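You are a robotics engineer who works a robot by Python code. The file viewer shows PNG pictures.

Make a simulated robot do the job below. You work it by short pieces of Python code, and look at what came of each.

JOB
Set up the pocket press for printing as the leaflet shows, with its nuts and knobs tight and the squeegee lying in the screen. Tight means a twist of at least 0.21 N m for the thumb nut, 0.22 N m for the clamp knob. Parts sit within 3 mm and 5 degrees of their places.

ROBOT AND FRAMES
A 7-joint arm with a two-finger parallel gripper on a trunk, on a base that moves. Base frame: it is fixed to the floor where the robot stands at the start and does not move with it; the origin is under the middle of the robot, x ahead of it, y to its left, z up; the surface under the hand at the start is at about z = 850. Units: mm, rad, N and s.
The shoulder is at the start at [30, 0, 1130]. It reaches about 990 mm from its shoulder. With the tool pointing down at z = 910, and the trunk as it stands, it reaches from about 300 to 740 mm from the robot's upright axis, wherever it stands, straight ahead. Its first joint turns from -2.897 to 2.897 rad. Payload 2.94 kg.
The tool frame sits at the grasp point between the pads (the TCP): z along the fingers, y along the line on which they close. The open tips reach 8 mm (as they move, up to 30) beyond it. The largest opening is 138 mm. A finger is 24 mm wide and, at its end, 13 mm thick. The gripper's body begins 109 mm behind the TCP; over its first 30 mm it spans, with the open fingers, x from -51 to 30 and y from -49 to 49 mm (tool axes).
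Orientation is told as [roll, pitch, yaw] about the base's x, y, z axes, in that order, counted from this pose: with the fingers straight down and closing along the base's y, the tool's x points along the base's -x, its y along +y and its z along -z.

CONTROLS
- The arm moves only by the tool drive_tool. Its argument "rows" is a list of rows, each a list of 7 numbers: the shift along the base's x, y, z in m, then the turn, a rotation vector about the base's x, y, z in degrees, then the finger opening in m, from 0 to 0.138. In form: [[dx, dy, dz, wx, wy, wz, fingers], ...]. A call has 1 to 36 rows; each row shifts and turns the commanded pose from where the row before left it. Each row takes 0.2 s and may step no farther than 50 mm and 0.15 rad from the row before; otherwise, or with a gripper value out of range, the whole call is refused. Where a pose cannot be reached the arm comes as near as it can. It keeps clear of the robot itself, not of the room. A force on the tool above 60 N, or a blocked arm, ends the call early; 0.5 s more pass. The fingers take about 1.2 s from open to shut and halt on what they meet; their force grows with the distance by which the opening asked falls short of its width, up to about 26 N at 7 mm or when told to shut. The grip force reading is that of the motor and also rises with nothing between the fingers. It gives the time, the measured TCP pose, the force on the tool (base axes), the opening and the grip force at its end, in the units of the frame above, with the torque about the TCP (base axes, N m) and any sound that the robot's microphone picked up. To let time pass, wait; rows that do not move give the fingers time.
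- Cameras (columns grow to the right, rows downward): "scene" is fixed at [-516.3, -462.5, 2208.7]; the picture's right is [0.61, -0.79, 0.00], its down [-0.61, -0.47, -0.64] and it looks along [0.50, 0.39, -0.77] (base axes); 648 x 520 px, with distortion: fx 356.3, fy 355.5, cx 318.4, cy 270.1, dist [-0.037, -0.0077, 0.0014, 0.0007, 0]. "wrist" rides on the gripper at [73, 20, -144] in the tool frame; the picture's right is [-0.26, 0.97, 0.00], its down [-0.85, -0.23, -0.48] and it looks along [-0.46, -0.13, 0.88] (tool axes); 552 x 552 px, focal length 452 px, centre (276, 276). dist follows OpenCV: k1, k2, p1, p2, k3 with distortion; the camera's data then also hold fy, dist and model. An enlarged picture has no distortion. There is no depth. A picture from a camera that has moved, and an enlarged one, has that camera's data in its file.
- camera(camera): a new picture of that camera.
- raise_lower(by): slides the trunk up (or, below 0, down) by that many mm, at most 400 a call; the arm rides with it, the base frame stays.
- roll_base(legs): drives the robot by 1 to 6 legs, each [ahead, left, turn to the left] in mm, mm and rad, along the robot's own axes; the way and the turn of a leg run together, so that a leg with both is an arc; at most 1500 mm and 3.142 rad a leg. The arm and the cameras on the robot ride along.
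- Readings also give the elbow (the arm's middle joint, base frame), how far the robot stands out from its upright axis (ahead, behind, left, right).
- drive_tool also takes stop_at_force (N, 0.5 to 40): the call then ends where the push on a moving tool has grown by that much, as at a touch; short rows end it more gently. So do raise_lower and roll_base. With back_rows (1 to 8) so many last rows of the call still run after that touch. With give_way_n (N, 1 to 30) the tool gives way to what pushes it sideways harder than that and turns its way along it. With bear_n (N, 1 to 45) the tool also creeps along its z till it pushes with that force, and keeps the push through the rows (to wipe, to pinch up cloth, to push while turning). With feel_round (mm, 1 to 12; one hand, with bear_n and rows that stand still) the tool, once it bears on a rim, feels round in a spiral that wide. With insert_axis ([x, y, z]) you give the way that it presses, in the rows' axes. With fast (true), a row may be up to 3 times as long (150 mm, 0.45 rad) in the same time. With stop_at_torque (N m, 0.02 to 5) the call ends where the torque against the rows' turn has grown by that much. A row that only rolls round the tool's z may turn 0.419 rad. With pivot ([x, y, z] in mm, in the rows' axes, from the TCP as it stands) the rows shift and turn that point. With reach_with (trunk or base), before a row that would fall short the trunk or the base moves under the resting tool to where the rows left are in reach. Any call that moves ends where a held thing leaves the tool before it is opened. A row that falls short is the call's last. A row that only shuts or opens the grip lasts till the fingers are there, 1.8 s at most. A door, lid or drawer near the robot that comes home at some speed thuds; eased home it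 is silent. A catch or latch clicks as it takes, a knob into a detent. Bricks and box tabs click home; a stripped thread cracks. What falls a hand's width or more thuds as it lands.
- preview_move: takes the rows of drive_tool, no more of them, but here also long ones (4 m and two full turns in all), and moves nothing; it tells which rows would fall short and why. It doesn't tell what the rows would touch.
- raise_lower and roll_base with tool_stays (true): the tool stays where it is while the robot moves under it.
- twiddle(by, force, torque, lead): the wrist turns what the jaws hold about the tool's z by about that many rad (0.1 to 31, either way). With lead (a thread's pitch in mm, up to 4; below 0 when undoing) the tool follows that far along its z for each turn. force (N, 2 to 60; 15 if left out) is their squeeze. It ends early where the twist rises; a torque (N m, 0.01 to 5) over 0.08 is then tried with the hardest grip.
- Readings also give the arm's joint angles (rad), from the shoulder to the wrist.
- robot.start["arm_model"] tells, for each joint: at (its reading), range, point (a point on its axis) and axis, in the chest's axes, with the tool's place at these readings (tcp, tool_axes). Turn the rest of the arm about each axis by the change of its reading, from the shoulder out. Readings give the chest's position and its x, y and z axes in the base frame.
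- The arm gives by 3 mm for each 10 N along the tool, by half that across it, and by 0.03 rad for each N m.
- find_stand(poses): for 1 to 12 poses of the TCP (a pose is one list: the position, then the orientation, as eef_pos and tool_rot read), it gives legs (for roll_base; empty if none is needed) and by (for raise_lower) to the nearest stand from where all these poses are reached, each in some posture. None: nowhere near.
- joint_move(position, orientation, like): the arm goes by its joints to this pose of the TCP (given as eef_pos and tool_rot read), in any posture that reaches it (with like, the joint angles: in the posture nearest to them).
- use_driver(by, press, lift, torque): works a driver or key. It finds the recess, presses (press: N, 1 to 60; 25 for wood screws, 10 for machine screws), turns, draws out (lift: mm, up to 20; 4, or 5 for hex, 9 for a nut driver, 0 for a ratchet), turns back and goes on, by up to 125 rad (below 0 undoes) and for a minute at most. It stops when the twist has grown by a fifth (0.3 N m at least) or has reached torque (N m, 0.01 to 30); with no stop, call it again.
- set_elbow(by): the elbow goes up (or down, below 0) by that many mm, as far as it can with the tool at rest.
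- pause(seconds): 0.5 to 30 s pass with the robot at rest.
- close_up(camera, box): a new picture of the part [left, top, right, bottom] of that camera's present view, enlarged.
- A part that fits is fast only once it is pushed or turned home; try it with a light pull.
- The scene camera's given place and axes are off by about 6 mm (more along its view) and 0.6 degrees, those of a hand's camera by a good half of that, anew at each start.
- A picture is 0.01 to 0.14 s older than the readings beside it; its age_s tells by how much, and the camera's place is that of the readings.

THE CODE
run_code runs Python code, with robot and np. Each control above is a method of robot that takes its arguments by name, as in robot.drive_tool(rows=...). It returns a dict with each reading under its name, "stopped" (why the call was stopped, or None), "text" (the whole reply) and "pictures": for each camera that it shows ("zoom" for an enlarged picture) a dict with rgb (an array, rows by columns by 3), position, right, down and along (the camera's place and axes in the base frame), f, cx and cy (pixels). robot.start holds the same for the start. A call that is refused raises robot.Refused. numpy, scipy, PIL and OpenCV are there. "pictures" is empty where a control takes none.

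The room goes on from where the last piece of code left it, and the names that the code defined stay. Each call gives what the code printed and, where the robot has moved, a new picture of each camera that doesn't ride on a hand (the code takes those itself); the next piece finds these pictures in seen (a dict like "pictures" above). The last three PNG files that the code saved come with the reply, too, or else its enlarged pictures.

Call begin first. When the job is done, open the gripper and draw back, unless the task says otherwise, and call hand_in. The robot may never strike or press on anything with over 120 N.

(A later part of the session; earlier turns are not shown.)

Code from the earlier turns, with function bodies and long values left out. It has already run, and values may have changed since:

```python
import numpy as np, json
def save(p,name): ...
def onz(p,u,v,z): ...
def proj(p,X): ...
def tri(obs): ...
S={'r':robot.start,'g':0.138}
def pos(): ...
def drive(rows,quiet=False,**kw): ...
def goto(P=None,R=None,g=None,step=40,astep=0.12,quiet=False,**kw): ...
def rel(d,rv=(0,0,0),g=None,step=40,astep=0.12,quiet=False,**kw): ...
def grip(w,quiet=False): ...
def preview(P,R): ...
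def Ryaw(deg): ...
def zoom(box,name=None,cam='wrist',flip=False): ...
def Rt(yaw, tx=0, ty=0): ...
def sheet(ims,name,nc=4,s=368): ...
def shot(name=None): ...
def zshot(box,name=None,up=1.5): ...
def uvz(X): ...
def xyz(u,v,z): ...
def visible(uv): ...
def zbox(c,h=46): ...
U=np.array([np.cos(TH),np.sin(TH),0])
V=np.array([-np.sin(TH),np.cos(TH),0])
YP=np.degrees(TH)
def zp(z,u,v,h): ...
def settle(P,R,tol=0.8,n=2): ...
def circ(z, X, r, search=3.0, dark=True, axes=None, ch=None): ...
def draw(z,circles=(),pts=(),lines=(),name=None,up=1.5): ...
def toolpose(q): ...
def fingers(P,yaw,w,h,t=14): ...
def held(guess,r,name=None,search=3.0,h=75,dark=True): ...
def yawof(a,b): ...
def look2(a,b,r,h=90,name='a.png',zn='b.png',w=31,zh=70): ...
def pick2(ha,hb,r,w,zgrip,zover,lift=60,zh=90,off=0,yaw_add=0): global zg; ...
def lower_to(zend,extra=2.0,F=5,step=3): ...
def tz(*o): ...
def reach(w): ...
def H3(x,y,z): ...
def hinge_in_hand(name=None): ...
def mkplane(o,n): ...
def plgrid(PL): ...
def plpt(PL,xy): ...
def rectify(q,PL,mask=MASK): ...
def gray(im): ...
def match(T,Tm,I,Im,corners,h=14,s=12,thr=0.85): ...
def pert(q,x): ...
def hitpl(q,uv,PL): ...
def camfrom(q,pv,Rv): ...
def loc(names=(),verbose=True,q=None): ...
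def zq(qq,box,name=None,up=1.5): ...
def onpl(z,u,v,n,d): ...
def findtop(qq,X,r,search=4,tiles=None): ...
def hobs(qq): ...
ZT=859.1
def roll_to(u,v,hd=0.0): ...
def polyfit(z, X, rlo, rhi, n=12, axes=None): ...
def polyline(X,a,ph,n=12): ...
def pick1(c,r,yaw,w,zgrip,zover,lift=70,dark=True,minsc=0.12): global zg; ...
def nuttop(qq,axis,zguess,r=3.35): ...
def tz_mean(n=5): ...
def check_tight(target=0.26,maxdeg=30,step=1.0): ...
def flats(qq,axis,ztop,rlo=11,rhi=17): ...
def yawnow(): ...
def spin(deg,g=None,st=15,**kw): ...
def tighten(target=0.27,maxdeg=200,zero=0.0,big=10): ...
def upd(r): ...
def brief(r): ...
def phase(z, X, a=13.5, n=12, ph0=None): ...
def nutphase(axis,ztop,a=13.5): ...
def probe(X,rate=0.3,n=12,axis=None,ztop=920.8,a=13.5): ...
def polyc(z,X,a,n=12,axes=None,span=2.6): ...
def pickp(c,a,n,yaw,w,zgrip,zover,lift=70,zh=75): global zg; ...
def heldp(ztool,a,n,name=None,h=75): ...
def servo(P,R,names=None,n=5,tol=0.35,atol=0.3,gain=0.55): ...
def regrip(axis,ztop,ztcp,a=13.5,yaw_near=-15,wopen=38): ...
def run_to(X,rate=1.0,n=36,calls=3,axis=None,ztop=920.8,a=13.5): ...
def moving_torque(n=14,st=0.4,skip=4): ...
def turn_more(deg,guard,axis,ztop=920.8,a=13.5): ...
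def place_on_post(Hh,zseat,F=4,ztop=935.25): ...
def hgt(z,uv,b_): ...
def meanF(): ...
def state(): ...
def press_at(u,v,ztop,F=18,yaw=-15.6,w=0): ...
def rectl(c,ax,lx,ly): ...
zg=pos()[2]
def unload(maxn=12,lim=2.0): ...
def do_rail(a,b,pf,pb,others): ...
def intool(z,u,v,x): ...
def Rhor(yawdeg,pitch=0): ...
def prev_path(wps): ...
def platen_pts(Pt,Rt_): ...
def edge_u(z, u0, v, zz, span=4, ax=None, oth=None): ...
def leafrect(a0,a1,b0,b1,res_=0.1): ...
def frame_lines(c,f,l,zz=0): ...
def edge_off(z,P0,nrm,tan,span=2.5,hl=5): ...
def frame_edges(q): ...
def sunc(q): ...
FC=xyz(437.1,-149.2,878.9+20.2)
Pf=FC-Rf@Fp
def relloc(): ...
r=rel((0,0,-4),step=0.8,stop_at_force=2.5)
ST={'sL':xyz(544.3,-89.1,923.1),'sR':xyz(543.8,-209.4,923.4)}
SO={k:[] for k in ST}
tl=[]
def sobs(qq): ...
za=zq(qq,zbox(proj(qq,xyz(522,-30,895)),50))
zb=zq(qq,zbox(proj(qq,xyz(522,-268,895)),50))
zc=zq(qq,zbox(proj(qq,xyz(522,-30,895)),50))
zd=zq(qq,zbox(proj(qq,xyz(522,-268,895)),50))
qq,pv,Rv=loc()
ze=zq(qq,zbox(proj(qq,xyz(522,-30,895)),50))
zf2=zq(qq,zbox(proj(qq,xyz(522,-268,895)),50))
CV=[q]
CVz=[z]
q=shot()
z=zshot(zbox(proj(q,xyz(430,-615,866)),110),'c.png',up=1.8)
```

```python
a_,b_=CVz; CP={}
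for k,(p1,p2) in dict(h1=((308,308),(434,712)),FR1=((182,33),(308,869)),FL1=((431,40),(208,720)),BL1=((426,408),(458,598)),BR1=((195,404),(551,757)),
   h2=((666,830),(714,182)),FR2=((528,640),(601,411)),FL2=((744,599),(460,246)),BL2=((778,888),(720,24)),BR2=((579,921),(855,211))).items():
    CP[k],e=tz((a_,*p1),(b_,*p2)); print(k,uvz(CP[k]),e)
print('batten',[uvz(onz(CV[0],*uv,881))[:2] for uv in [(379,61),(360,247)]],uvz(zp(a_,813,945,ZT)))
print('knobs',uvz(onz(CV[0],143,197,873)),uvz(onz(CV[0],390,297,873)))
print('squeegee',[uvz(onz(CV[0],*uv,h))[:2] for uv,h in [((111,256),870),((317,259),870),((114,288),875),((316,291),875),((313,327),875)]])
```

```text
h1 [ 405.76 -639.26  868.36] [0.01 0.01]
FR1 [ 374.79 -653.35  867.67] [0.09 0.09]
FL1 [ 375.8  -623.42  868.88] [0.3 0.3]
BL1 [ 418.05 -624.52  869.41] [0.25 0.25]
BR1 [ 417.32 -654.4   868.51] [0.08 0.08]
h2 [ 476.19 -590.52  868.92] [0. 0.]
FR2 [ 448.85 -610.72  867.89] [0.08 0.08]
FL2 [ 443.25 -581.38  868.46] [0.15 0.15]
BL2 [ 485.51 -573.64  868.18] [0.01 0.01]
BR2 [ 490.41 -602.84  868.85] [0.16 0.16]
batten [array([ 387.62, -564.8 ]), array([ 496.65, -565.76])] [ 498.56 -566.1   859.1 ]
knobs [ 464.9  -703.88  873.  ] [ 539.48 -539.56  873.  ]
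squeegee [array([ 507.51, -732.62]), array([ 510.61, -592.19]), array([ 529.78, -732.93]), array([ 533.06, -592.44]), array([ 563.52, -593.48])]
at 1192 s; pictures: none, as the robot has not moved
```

```python
ZC=868.5; ZB=900.2
def plate_pose(i):
    F_=(CP['FR%d'%i]+CP['FL%d'%i])/2; B2=(CP['BR%d'%i]+CP['BL%d'%i])/2; h=CP['h%d'%i].copy(); h[2]=ZC
    return h,yawof(F_,B2)
def pick_plate(i,yaw_add,w,zgrip):
    global zg
    h,y=plate_pose(i); d=np.array([np.cos(np.radians(y)),np.sin(np.radians(y)),0]); R=Ryaw(y+yaw_add); c=h-d*9.5
    goto(c*[1,1,0]+[0,0,970],R,g=w,quiet=True); P=c*[1,1,0]+[0,0,920]; goto(P,R,step=15,quiet=True); settle(P,R)
    q=shot(); z=zshot(zbox(proj(q,c),80)); h2,s=circ(z,h,3.7); tp_=toolpose(q)[0]; print('recheck',h2-h,s)
    draw(q,[(h2,3.7)],lines=fingers(h2-d*9.5,y+yaw_add,w,866,13)+[rectl(h2-d*9.5,d,43,30)],name='a.png')
    if s<0.15 or np.linalg.norm(h2-h)>2.2: print('NOT THERE'); return None
    e=h2-d*9.5-tp_; e[2]=0; rel(e*0.7,quiet=True)
    r=rel((0,0,zgrip-tp_[2]),step=4,stop_at_force=3,quiet=True)
    if r['stopped']: shot('b.png'); return None
    grip(0); zg=pos()[2]; q=shot(); Pt,Rt_=toolpose(q); g=Rt_.T@(h2-Pt); g[2]=zg-ZC
    rel((0,0,60),step=15); return held([g],3.7,'b.png',h=100)[0]
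Hh=pick_plate(1,0,42,891.5)
if Hh is not None:
    R=Ryaw(YP); P=ST['sL']-R@Hh; P[2]=923.5+(zg-ZT)+5
    goto(pos()*[1,1,0]+[0,0,1010],quiet=True); goto(xyz(480,-300,1015),R,quiet=True); goto(P+[0,0,45],R,quiet=True); goto(P,R,step=15,quiet=True)
    qq,pv,Rv=servo(P,R,n=5,tol=0.4,atol=0.4); save(qq,'c.png')
```

```text
recheck [-0.13  0.92  0.  ] 0.2958211
t=1201.0 pos=[ 209.6 -721.2  891.8] rot=[  0.   -0.3 -17.2] F=[0.3 0.  0.9] T=[-0.04, -0.03, 0.0] w=29.9 gf=26.1 meanF=[-0.2, -0.12, 0.31]
t=1202.3 pos=[ 211.6 -721.5  950.5] rot=[  0.1  -0.2 -17.4] F=[-0.2  0.2 -1.5] T=[-0.04, 0.01, 0.01] w=29.9 gf=26.0
  held [-9.71  0.24 23.3 ] 0.14
  loc [ 0.73  0.93 -0.78  0.91  0.07  0.  ] n 55 res 0.19 {}
err [ 0.45  1.78 -0.14] [-0.13  0.13 -0.09]
err [0.01 1.14 0.76] [-0.08  0.12 -0.1 ]
err [0.59 0.31 0.13] [-0.09  0.12 -0.1 ]
err [0.65 0.38 0.12] [-0.09  0.11 -0.09]
err [-0.18 -0.36  0.31] [ 0.24 -0.28 -0.11]
at 1210 s; pictures: scene, a.png, b.png, c.png
```

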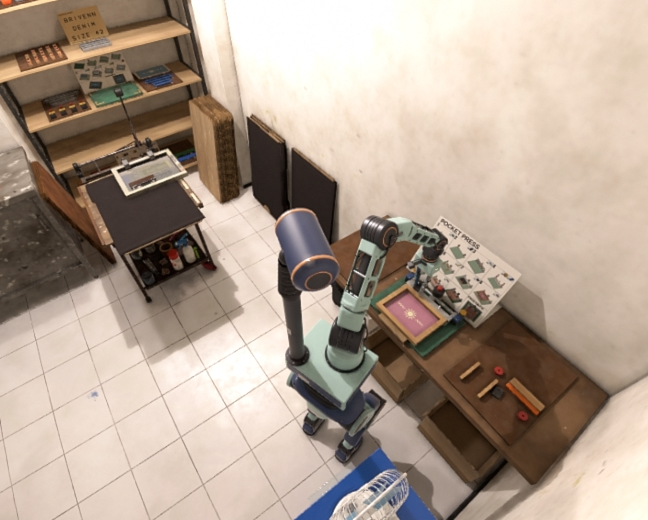

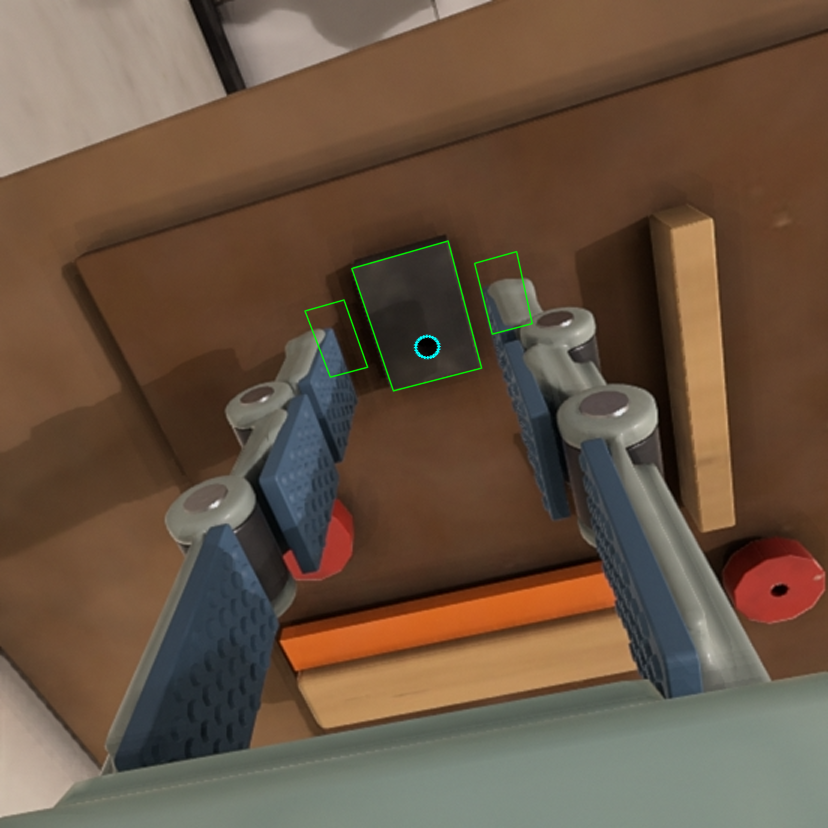

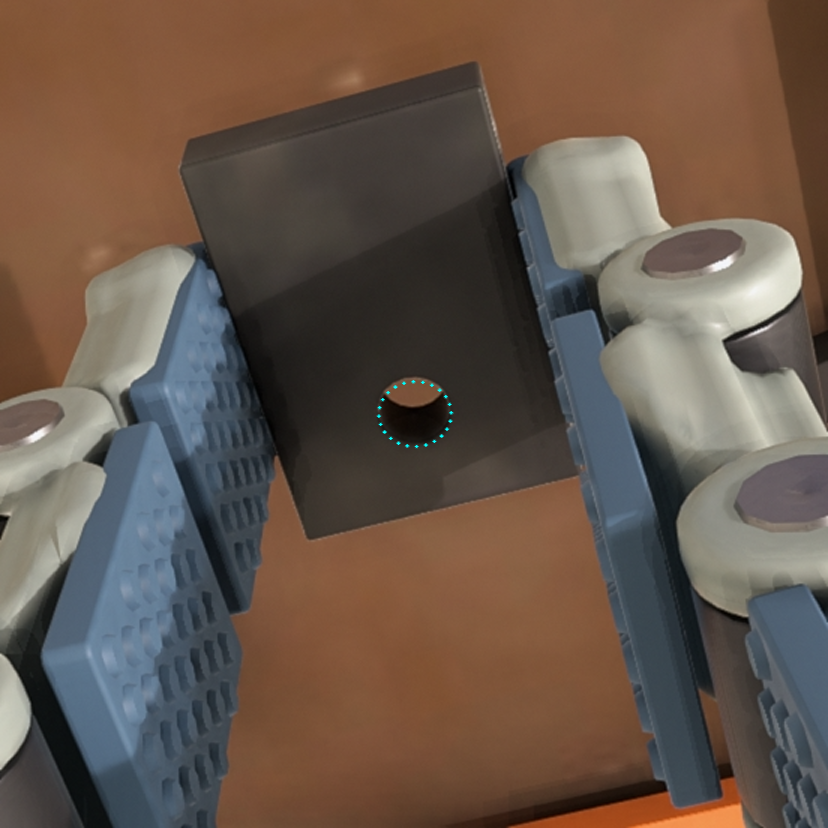

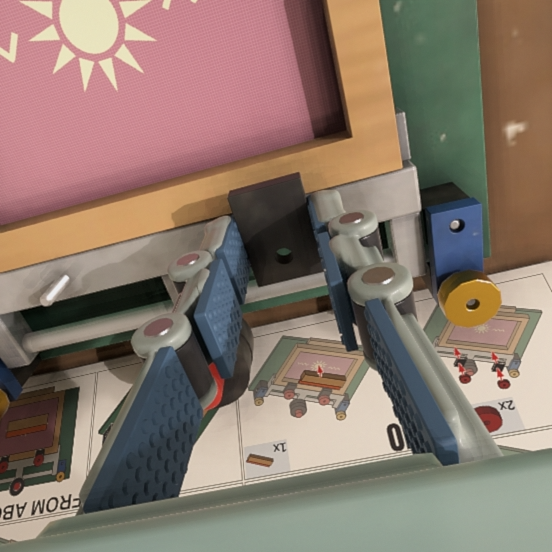

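```python
import inspect
print(pos(), uvz(pos()), P, uvz(P), Hh, zg)
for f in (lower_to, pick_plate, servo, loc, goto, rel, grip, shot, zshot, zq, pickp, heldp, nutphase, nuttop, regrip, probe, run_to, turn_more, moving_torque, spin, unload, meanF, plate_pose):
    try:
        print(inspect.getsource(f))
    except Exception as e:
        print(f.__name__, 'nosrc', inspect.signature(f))
q=shot('a.png')
```

```text
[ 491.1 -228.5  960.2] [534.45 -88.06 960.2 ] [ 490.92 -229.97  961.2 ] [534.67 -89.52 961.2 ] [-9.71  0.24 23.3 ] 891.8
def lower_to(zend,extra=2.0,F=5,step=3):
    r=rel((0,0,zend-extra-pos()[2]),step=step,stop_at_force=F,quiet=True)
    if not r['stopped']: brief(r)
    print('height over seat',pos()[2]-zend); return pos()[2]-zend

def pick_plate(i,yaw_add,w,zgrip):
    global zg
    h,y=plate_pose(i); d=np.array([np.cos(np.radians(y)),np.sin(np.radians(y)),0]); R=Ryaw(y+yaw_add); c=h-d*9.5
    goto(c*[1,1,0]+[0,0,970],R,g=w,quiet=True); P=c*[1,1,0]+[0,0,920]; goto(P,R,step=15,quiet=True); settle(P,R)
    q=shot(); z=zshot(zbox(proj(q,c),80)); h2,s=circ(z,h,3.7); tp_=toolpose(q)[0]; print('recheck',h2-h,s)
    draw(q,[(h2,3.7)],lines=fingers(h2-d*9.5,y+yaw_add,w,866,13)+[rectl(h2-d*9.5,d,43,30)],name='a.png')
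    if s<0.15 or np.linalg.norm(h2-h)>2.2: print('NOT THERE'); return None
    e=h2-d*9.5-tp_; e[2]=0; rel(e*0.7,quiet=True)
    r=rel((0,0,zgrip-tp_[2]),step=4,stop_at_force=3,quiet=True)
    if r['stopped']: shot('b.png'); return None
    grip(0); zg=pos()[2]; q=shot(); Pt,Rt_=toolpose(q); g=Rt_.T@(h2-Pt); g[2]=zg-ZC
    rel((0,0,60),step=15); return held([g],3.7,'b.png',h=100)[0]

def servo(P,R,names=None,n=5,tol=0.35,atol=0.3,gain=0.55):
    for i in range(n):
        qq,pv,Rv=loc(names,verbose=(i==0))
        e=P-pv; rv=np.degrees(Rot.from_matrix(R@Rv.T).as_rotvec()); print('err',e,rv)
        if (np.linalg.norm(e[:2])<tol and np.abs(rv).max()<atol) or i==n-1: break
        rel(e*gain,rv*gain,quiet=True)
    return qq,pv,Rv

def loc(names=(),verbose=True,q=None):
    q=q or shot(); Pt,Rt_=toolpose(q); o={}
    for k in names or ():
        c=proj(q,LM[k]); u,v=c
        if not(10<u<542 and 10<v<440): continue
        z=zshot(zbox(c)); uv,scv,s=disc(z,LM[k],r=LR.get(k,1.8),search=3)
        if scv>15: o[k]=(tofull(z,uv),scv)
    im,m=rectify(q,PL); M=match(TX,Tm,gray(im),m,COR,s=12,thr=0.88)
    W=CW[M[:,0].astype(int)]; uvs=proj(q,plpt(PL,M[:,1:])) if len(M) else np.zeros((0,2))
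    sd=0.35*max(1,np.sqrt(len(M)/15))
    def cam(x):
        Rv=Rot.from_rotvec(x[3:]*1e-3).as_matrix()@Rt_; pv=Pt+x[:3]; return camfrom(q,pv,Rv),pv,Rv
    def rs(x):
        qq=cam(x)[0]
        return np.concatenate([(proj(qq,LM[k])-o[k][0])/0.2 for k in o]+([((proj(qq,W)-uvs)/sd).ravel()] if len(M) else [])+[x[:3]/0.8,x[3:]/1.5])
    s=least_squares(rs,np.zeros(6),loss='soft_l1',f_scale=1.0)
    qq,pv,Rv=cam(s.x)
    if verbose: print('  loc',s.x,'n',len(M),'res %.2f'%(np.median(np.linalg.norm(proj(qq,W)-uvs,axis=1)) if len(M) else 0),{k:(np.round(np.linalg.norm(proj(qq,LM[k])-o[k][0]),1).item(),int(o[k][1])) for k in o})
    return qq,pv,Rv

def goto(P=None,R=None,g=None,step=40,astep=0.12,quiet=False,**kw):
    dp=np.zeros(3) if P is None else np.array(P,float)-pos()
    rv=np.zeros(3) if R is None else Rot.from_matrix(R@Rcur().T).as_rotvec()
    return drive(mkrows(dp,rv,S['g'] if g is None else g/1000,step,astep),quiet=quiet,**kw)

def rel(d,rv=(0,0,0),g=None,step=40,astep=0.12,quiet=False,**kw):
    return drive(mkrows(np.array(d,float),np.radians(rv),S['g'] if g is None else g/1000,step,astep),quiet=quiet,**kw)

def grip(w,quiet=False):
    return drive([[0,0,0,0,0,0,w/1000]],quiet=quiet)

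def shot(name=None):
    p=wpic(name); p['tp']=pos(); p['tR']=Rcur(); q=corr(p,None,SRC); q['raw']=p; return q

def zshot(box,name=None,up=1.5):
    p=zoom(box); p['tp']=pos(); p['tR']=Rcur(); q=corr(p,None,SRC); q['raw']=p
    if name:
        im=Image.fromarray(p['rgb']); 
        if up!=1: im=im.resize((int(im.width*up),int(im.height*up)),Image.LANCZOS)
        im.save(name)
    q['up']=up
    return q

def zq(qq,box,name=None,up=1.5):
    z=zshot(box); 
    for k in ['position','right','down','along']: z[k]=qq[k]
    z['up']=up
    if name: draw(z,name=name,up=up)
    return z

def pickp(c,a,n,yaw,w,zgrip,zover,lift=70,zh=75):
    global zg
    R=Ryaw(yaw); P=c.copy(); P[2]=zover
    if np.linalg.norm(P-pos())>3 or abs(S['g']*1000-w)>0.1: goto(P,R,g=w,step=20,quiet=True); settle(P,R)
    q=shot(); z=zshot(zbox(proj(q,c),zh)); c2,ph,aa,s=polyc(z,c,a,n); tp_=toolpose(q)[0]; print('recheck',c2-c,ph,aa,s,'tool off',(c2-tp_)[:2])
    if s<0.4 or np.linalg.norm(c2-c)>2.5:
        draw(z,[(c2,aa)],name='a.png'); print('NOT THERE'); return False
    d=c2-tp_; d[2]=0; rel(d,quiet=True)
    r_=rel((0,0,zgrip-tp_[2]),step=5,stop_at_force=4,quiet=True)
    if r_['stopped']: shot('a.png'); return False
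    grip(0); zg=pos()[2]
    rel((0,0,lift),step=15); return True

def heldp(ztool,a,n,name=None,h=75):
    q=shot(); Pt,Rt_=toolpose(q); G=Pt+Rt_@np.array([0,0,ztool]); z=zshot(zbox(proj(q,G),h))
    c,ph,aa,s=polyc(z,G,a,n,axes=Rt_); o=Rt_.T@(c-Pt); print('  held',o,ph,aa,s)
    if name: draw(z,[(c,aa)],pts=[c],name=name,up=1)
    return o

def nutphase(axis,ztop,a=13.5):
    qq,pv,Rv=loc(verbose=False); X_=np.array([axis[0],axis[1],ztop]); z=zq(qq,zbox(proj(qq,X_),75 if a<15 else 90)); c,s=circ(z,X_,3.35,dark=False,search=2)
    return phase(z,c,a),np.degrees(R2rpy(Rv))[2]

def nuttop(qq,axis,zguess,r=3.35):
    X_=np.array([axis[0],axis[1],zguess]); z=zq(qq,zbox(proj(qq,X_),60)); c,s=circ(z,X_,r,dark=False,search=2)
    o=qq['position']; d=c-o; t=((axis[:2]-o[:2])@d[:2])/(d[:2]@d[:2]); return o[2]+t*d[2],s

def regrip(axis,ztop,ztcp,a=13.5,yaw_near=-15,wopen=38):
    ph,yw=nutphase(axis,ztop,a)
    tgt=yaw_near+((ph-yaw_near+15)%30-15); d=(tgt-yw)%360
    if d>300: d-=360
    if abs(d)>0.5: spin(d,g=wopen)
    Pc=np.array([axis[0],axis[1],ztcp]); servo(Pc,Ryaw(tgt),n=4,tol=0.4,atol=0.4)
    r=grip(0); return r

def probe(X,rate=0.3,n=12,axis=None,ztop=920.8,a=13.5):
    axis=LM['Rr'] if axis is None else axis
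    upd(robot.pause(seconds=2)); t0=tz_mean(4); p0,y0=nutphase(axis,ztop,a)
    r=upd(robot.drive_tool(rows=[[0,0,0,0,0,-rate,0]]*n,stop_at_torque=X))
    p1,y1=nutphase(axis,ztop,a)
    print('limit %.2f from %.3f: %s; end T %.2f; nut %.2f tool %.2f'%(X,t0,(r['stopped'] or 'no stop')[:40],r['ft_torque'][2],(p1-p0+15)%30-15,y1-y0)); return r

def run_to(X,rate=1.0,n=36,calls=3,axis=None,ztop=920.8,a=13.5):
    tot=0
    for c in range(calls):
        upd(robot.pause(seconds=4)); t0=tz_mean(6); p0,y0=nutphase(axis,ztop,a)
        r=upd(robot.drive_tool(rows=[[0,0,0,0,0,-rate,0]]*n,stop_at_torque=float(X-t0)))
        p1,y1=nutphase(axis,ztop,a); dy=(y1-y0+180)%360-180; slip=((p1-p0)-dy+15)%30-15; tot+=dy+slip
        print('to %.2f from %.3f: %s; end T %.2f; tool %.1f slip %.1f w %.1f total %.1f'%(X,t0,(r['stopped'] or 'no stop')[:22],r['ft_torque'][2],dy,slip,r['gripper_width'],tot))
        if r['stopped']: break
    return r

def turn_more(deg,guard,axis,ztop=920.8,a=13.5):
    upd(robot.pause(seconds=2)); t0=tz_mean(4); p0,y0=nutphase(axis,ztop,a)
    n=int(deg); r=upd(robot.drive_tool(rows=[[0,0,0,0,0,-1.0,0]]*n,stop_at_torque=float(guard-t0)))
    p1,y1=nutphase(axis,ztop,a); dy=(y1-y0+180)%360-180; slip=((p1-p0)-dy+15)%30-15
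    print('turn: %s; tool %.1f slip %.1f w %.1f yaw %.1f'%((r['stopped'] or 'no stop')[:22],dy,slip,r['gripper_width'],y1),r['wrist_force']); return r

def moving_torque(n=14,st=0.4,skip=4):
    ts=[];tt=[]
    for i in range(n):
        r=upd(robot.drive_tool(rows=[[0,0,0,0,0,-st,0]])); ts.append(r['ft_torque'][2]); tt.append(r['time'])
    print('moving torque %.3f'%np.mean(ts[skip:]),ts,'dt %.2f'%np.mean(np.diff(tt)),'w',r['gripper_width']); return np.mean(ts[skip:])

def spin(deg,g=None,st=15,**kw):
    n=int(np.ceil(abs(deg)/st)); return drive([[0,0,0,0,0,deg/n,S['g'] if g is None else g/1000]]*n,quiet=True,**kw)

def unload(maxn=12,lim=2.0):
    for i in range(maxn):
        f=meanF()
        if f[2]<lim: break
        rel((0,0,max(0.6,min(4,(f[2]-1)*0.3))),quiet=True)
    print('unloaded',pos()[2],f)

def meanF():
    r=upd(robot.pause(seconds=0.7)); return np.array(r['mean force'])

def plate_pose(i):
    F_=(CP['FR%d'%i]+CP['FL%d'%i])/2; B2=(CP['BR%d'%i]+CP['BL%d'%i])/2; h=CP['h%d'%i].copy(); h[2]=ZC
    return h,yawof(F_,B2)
at 1210 s; pictures: a.png
```

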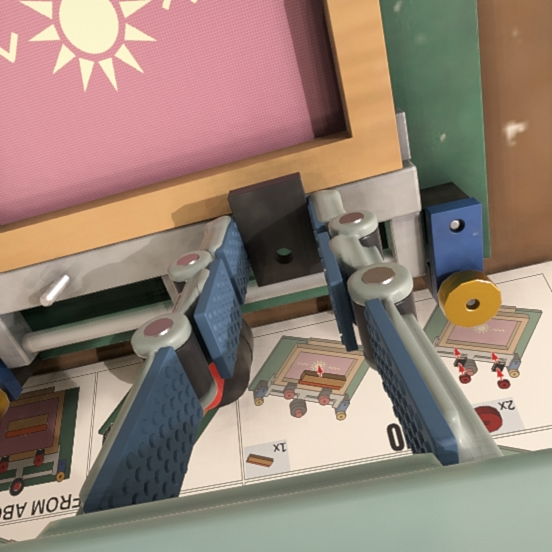

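```python
print(ZB,ZT,zg, ZB+zg-ZT)
h=lower_to(ZB+zg-ZT,F=4,step=2)
q=shot('a.png'); z=zshot([170,130,390,350],'b.png')
```

```text
900.2 859.1 891.8 932.9
t=1214.1 pos=[ 490.  -228.5  932.5] rot=[ -0.2   0.2 -15.5] F=[ 0.6 -0.1  0.5] T=[0.01, -0.01, 0.0] w=29.9 gf=25.8
  STOPPED: stopped in row 15: the force on the tool changed by as much as was ask
height over seat -0.39999999999997726
at 1214 s; pictures: scene, a.png, b.png
```

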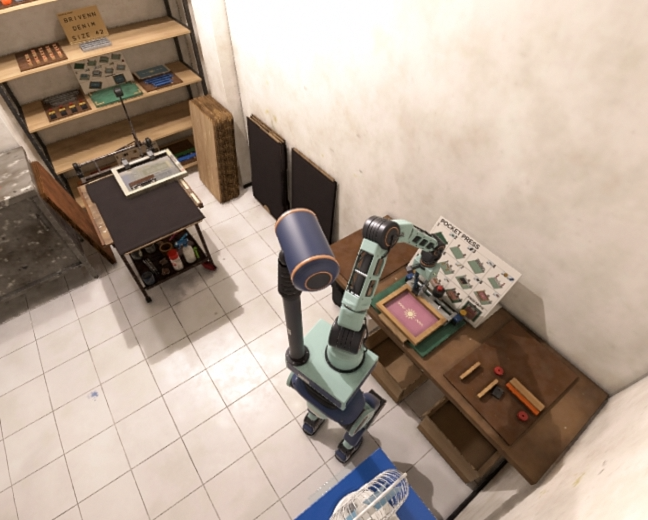

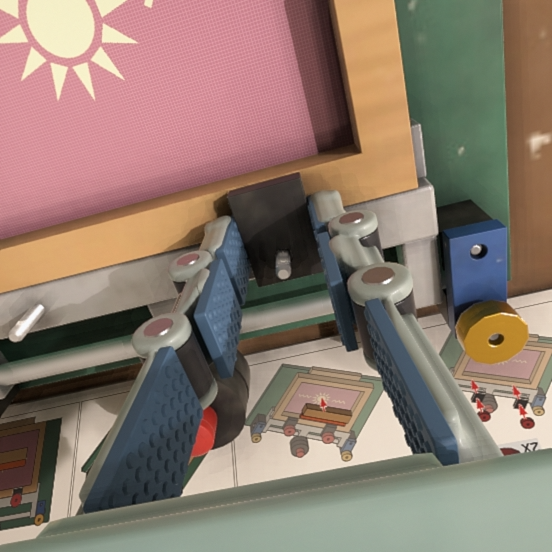

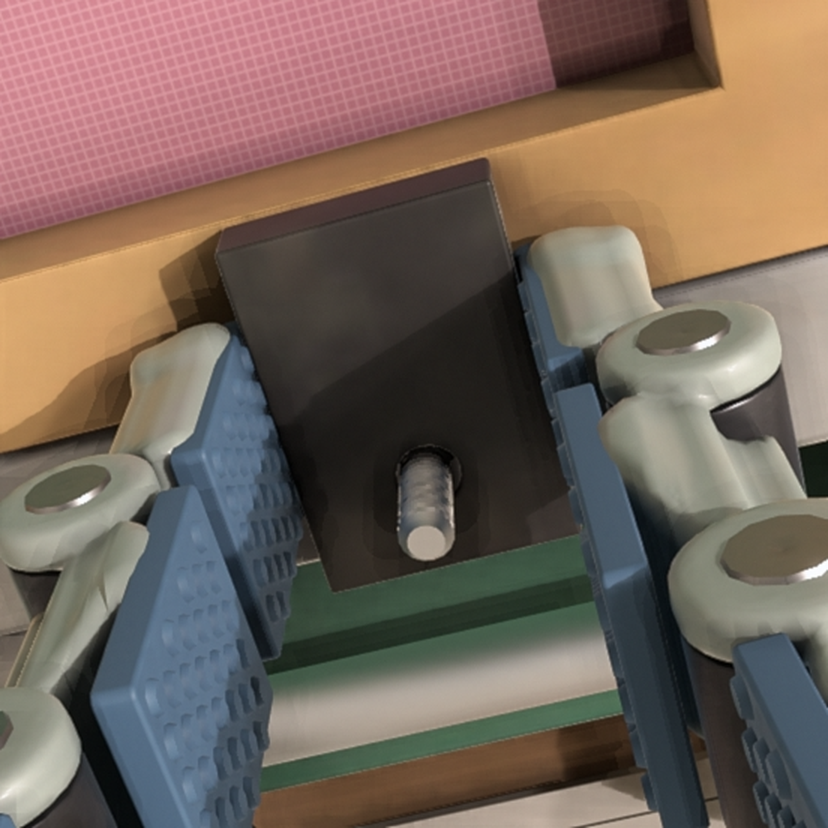

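```python
print(meanF())
grip(42); rel((0,0,50),step=10)
qq,pv,Rv=loc(); 
z=zq(qq,zbox(proj(qq,xyz(535,-89.3,909.6)),90))
def plate_lines(st,ang=0,zt=909.6):
    d=np.array([np.cos(np.radians(YP+ang)),np.sin(np.radians(YP+ang)),0]); c=np.array([st[0],st[1],zt])-d*9.5
    return rectl(c,d,43,30)
draw(z,lines=[plate_lines(ST['sL'])],name='b.png'); draw(qq,name='a.png',up=1)
```

```text
[0.31 0.18 0.39]
t=1215.3 pos=[ 489.9 -228.5  932.4] rot=[ -0.1   0.2 -15.5] F=[ 0.4  0.3 -0.5] T=[-0.01, -0.02, -0.01] w=41.4 gf=0.1 meanF=[0.07, 0.2, 0.18]
t=1216.8 pos=[ 491.7 -229.7  981.5] rot=[ -0.2   0.2 -15.4] F=[ 0.7 -0.3 -0.7] T=[-0.02, -0.01, 0.0] w=41.4 gf=0.1
  loc [ 0.14 -0.51  0.35  0.25 -0.26 -0.82] n 65 res 0.10 {}
at 1217 s; pictures: scene, b.png, a.png
```

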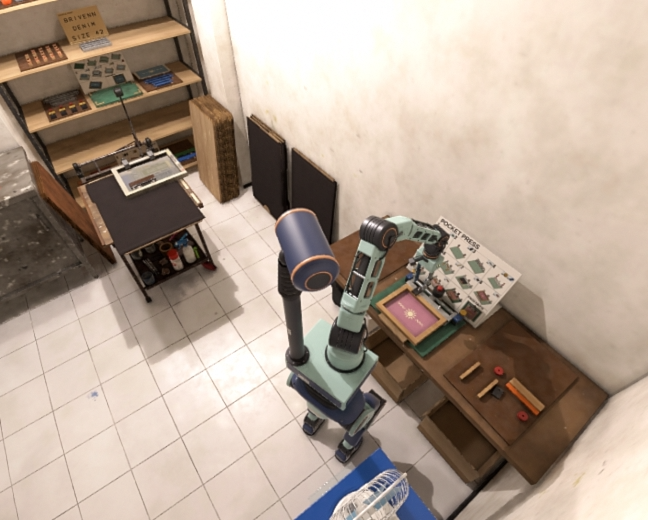

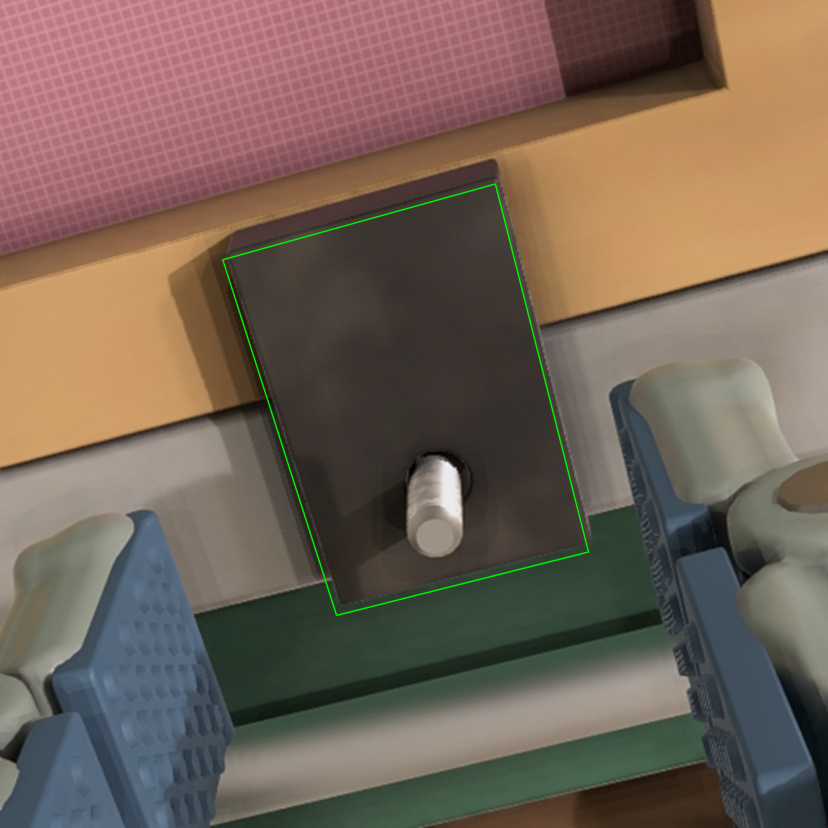

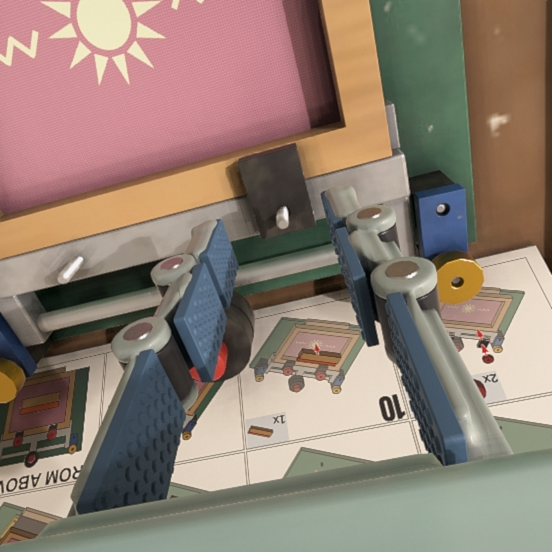

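```python
h,y=plate_pose(2); print(h,uvz(h),y, robot.start['arm_model'][6] if isinstance(robot.start['arm_model'],list) else '')
print(S.keys())
rel((0,0,15),quiet=True)
d=np.array([np.cos(np.radians(y)),np.sin(np.radians(y)),0]); c=h-d*9.5
for ya in (90,-90):
    print(ya); preview(c*[1,1,0]+[0,0,990],Ryaw(y+ya))
r=goto(c*[1,1,0]+[0,0,995],Ryaw(y),g=49)
print(r['joints'] if 'joints' in r else r.keys())
q=shot(); z=zshot(zbox(proj(q,c),110))
draw(z,[(h,3.7)],lines=fingers(c,y+90,49,866,13)+[rectl(c,d,43,30)],name='b.png'); draw(q,name='a.png',up=1)
```

```text
[ 299.89 -696.8   868.5 ] [ 476.19 -590.52  868.5 ] -5.034399473690373 
dict_keys(['r', 'g'])
90
every row is in reach
-90
every row is in reach
t=1220.6 pos=[ 289.4 -694.1  994.9] rot=[ 0.2 -0.1 -5. ] F=[ 0.5  0.  -0.6] T=[0.0, 0.02, -0.03] w=48.3 gf=0.1
dict_keys(['stopped', 'text', 'time', 'eef_pos', 'tool_rot', 'wrist_force', 'ft_torque', 'gripper_width', 'gripper_force', 'joint angles', 'elbow', "joints allow a turn about the tool's z of", 'trunk travel left (down, up)', 'robot x, y, heading', 'stands out', 'chest position', 'chest axes', 'pictures'])
at 1221 s; pictures: scene, b.png, a.png
```

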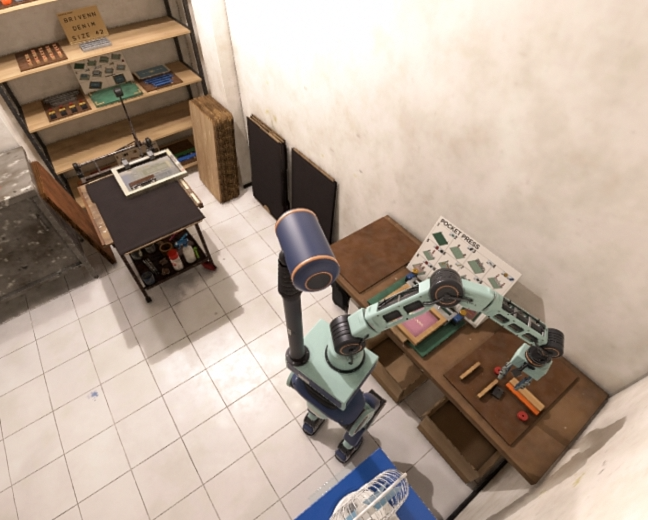

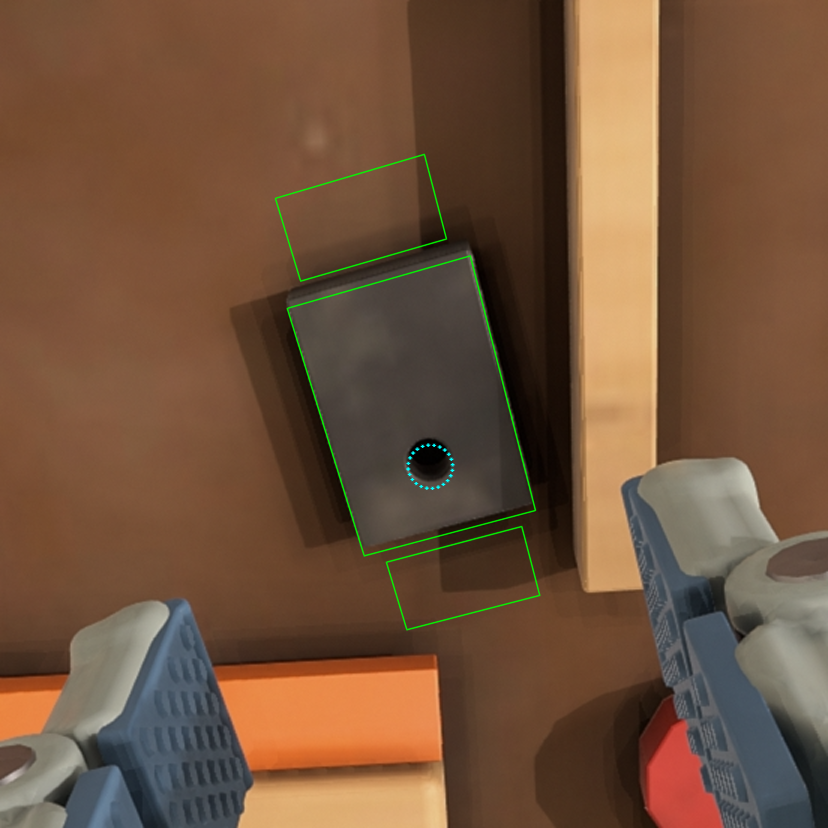

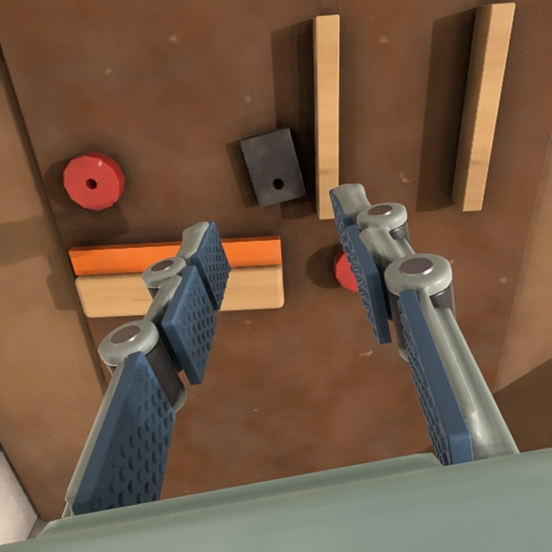

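```python
Hh=pick_plate(2,90,49,891.5); print(Hh,zg)
```

```text
recheck [-0.24  0.23  0.  ] 0.34478945
t=1229.3 pos=[ 291.3 -696.8  892.3] rot=[ 0.1 -0.2 84.9] F=[-1.  -0.1  0. ] T=[0.03, 0.04, 0.02] w=42.9 gf=25.3 meanF=[0.1, 0.1, -0.05]
t=1230.6 pos=[ 290.5 -695.9  953. ] rot=[ 0.1 -0.1 84.9] F=[ 0.   0.  -0.9] T=[0.0, 0.01, 0.0] w=42.9 gf=25.3
  held [ 0.27 -9.15 23.8 ] 0.23
[ 0.27 -9.15 23.8 ] 892.3
at 1231 s; pictures: scene, a.png, b.png
```

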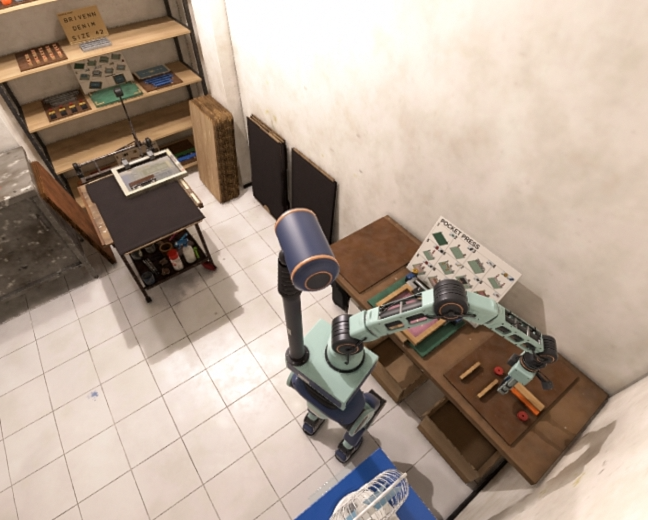

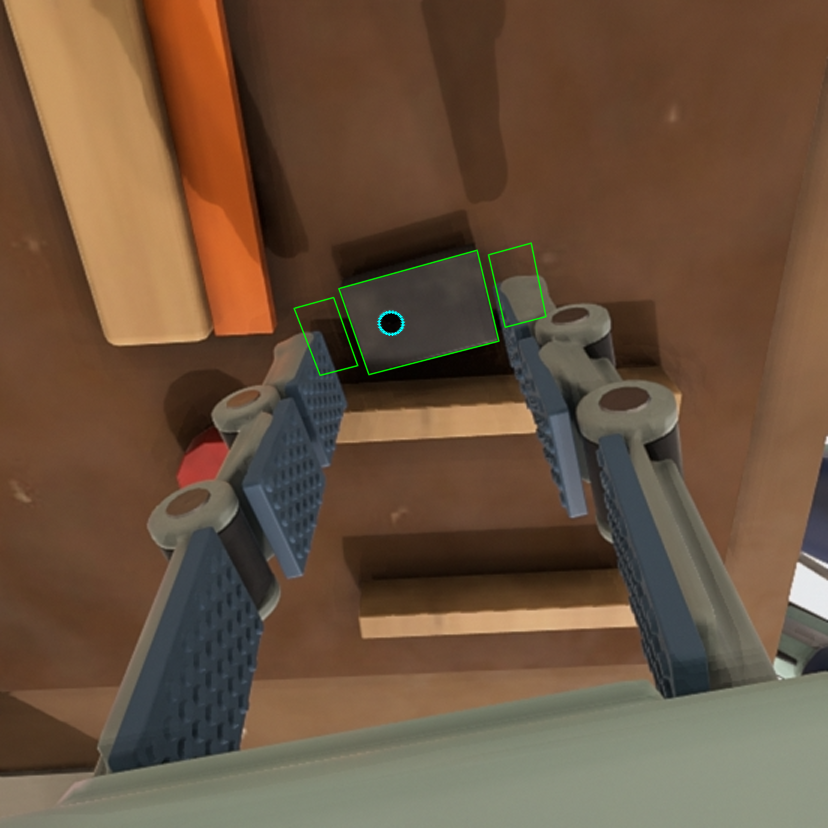

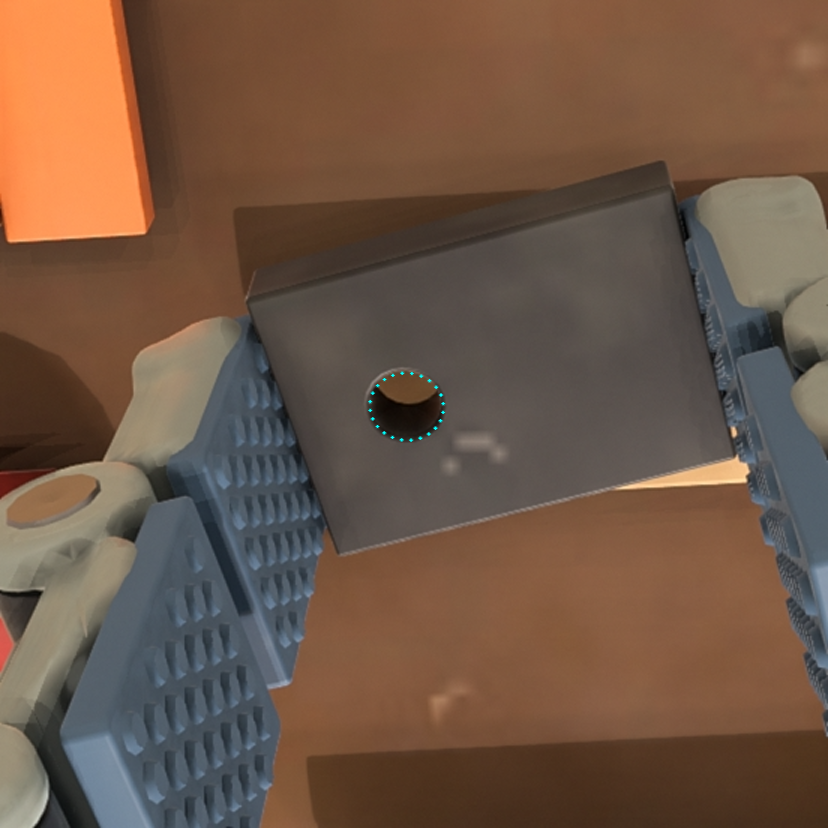

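```python
Hh=Hh+[0.2,-0.2,0]
R=Ryaw(YP+90); st=ST['sR']
P=st-R@Hh; P[2]=st[2]+5+(zg-ZT)
rel((0,0,40),quiet=True)
goto(P*[1,1,0]+[0,0,995],R); goto(P+[0,0,12],R,step=12,quiet=True)
qq,pv,Rv=loc()
z=zq(qq,zbox(proj(qq,st+[0,0,10]),100)); draw(z,[(st,3)],name='b.png'); draw(qq,name='a.png',up=1)
print(pv-P)
```

```text
t=1233.6 pos=[ 456.5 -346.3  994.6] rot=[ 0.4 -0.2 74.6] F=[ 0.  -0.2 -1.2] T=[0.03, -0.03, -0.01] w=42.9 gf=25.7
  loc [ 0.28 -0.21 -0.22 -0.51  0.05  1.4 ] n 40 res 0.20 {}
[-0.19  0.39 13.11]
at 1234 s; pictures: scene, b.png, a.png
```

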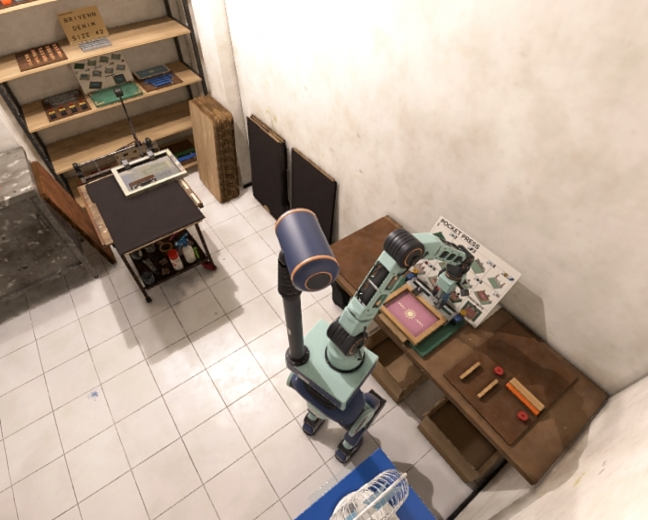

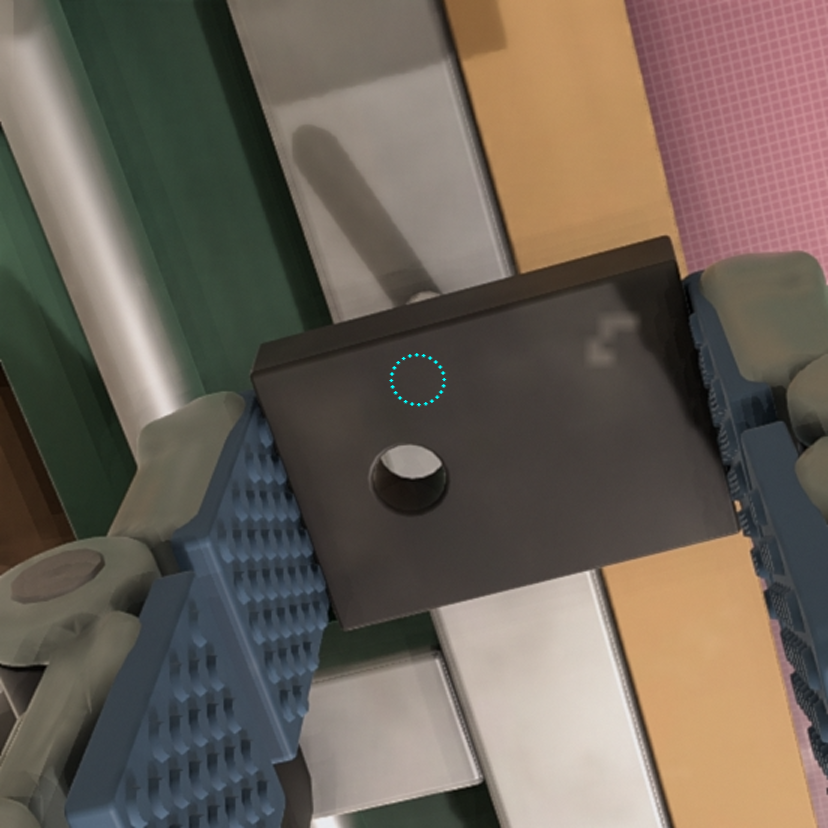

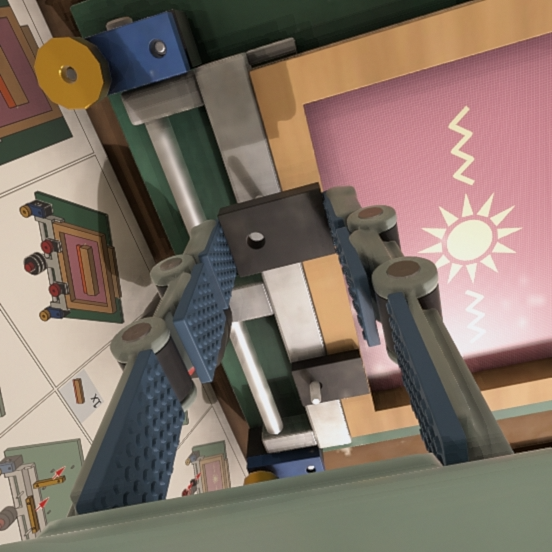

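```python
rel((0,0,-12),step=6,quiet=True)
qq,pv,Rv=servo(P,R,n=5,tol=0.35)
h=lower_to(ZB+zg-ZT,F=4,step=2)
q=shot('a.png'); z=zshot([170,130,390,350],'b.png')
```

```text
loc [ 0.31  0.18 -0.1   0.37 -0.14  0.67] n 30 res 0.26 {}
err [ 0.12 -0.82 -0.12] [0.23 0.12 0.06]
err [-0.01 -0.76 -0.37] [0.23 0.13 0.09]
err [-0.05 -0.68 -0.45] [0.24 0.13 0.07]
err [0.04 0.32 0.04] [-0.19 -0.12  0.03]
t=1240.1 pos=[ 459.6 -344.3  933.1] rot=[ 0.2 -0.1 74.3] F=[-0.4 -0.4  2.5] T=[0.01, 0.01, -0.01] w=42.9 gf=25.2
height over seat -0.2999999999999545
at 1240 s; pictures: scene, a.png, b.png
```

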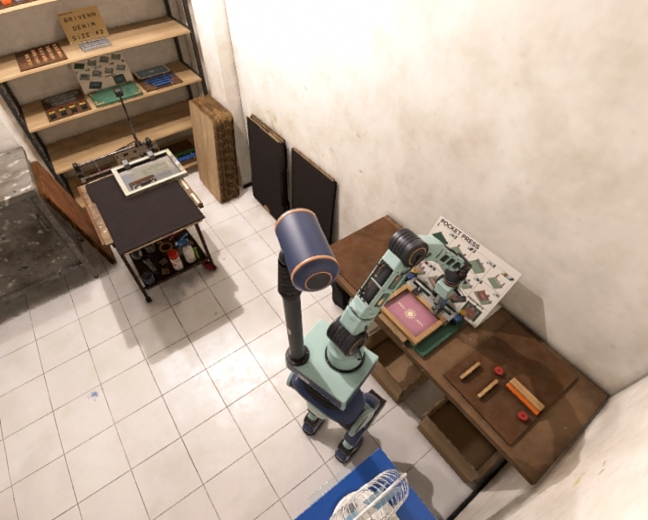

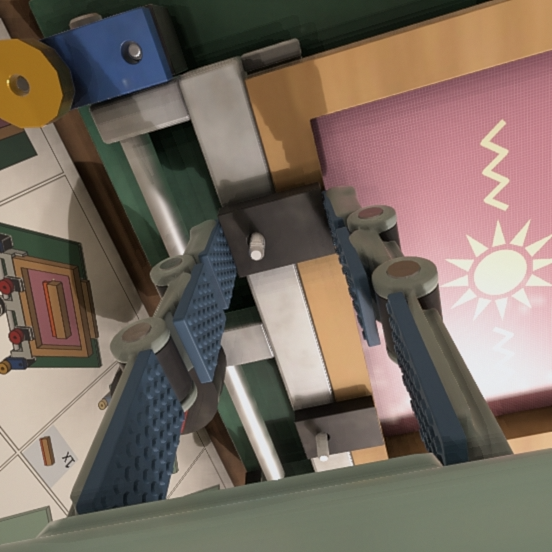

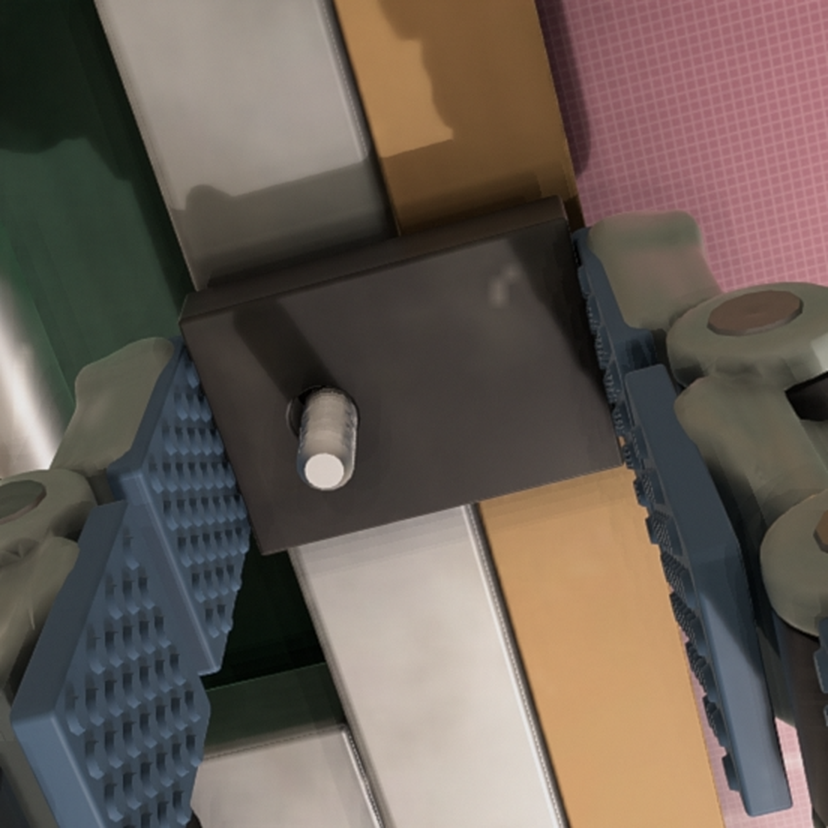

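```python
grip(52); rel((0,0,55),step=10)
goto(xyz(520,-149,1010),Ryaw(YP),g=100)
qq,pv,Rv=loc()
draw(qq,lines=[plate_lines(ST['sL']),plate_lines(ST['sR'])],name='a.png',up=1.5)
z=zq(qq,zbox(proj(qq,xyz(535,-149,909)),150)); draw(z,lines=[plate_lines(ST['sL']),plate_lines(ST['sR'])],name='b.png')
```

```text
t=1240.7 pos=[ 460.4 -346.4  932.6] rot=[ 0.2 -0.1 74.3] F=[0.1 0.3 0. ] T=[-0.03, 0.0, -0.02] w=52.1 gf=0.2 meanF=[-0.25, -0.34, 0.92]
t=1242.3 pos=[ 458.  -344.6  987.3] rot=[ 0.1 -0.1 74.3] F=[-0.4  1.5 -0.2] T=[0.04, -0.01, 0.02] w=52.1 gf=0.1
t=1245.5 pos=[ 460.6 -282.3 1010.5] rot=[ -0.1  -0.1 -15.4] F=[0.1 0.  1.1] T=[0.0, 0.02, 0.01] w=99.6 gf=0.1
  loc [ 0.94 -1.04 -0.56  1.38 -0.24 -1.4 ] n 83 res 0.14 {}
at 1246 s; pictures: scene, a.png, b.png
```

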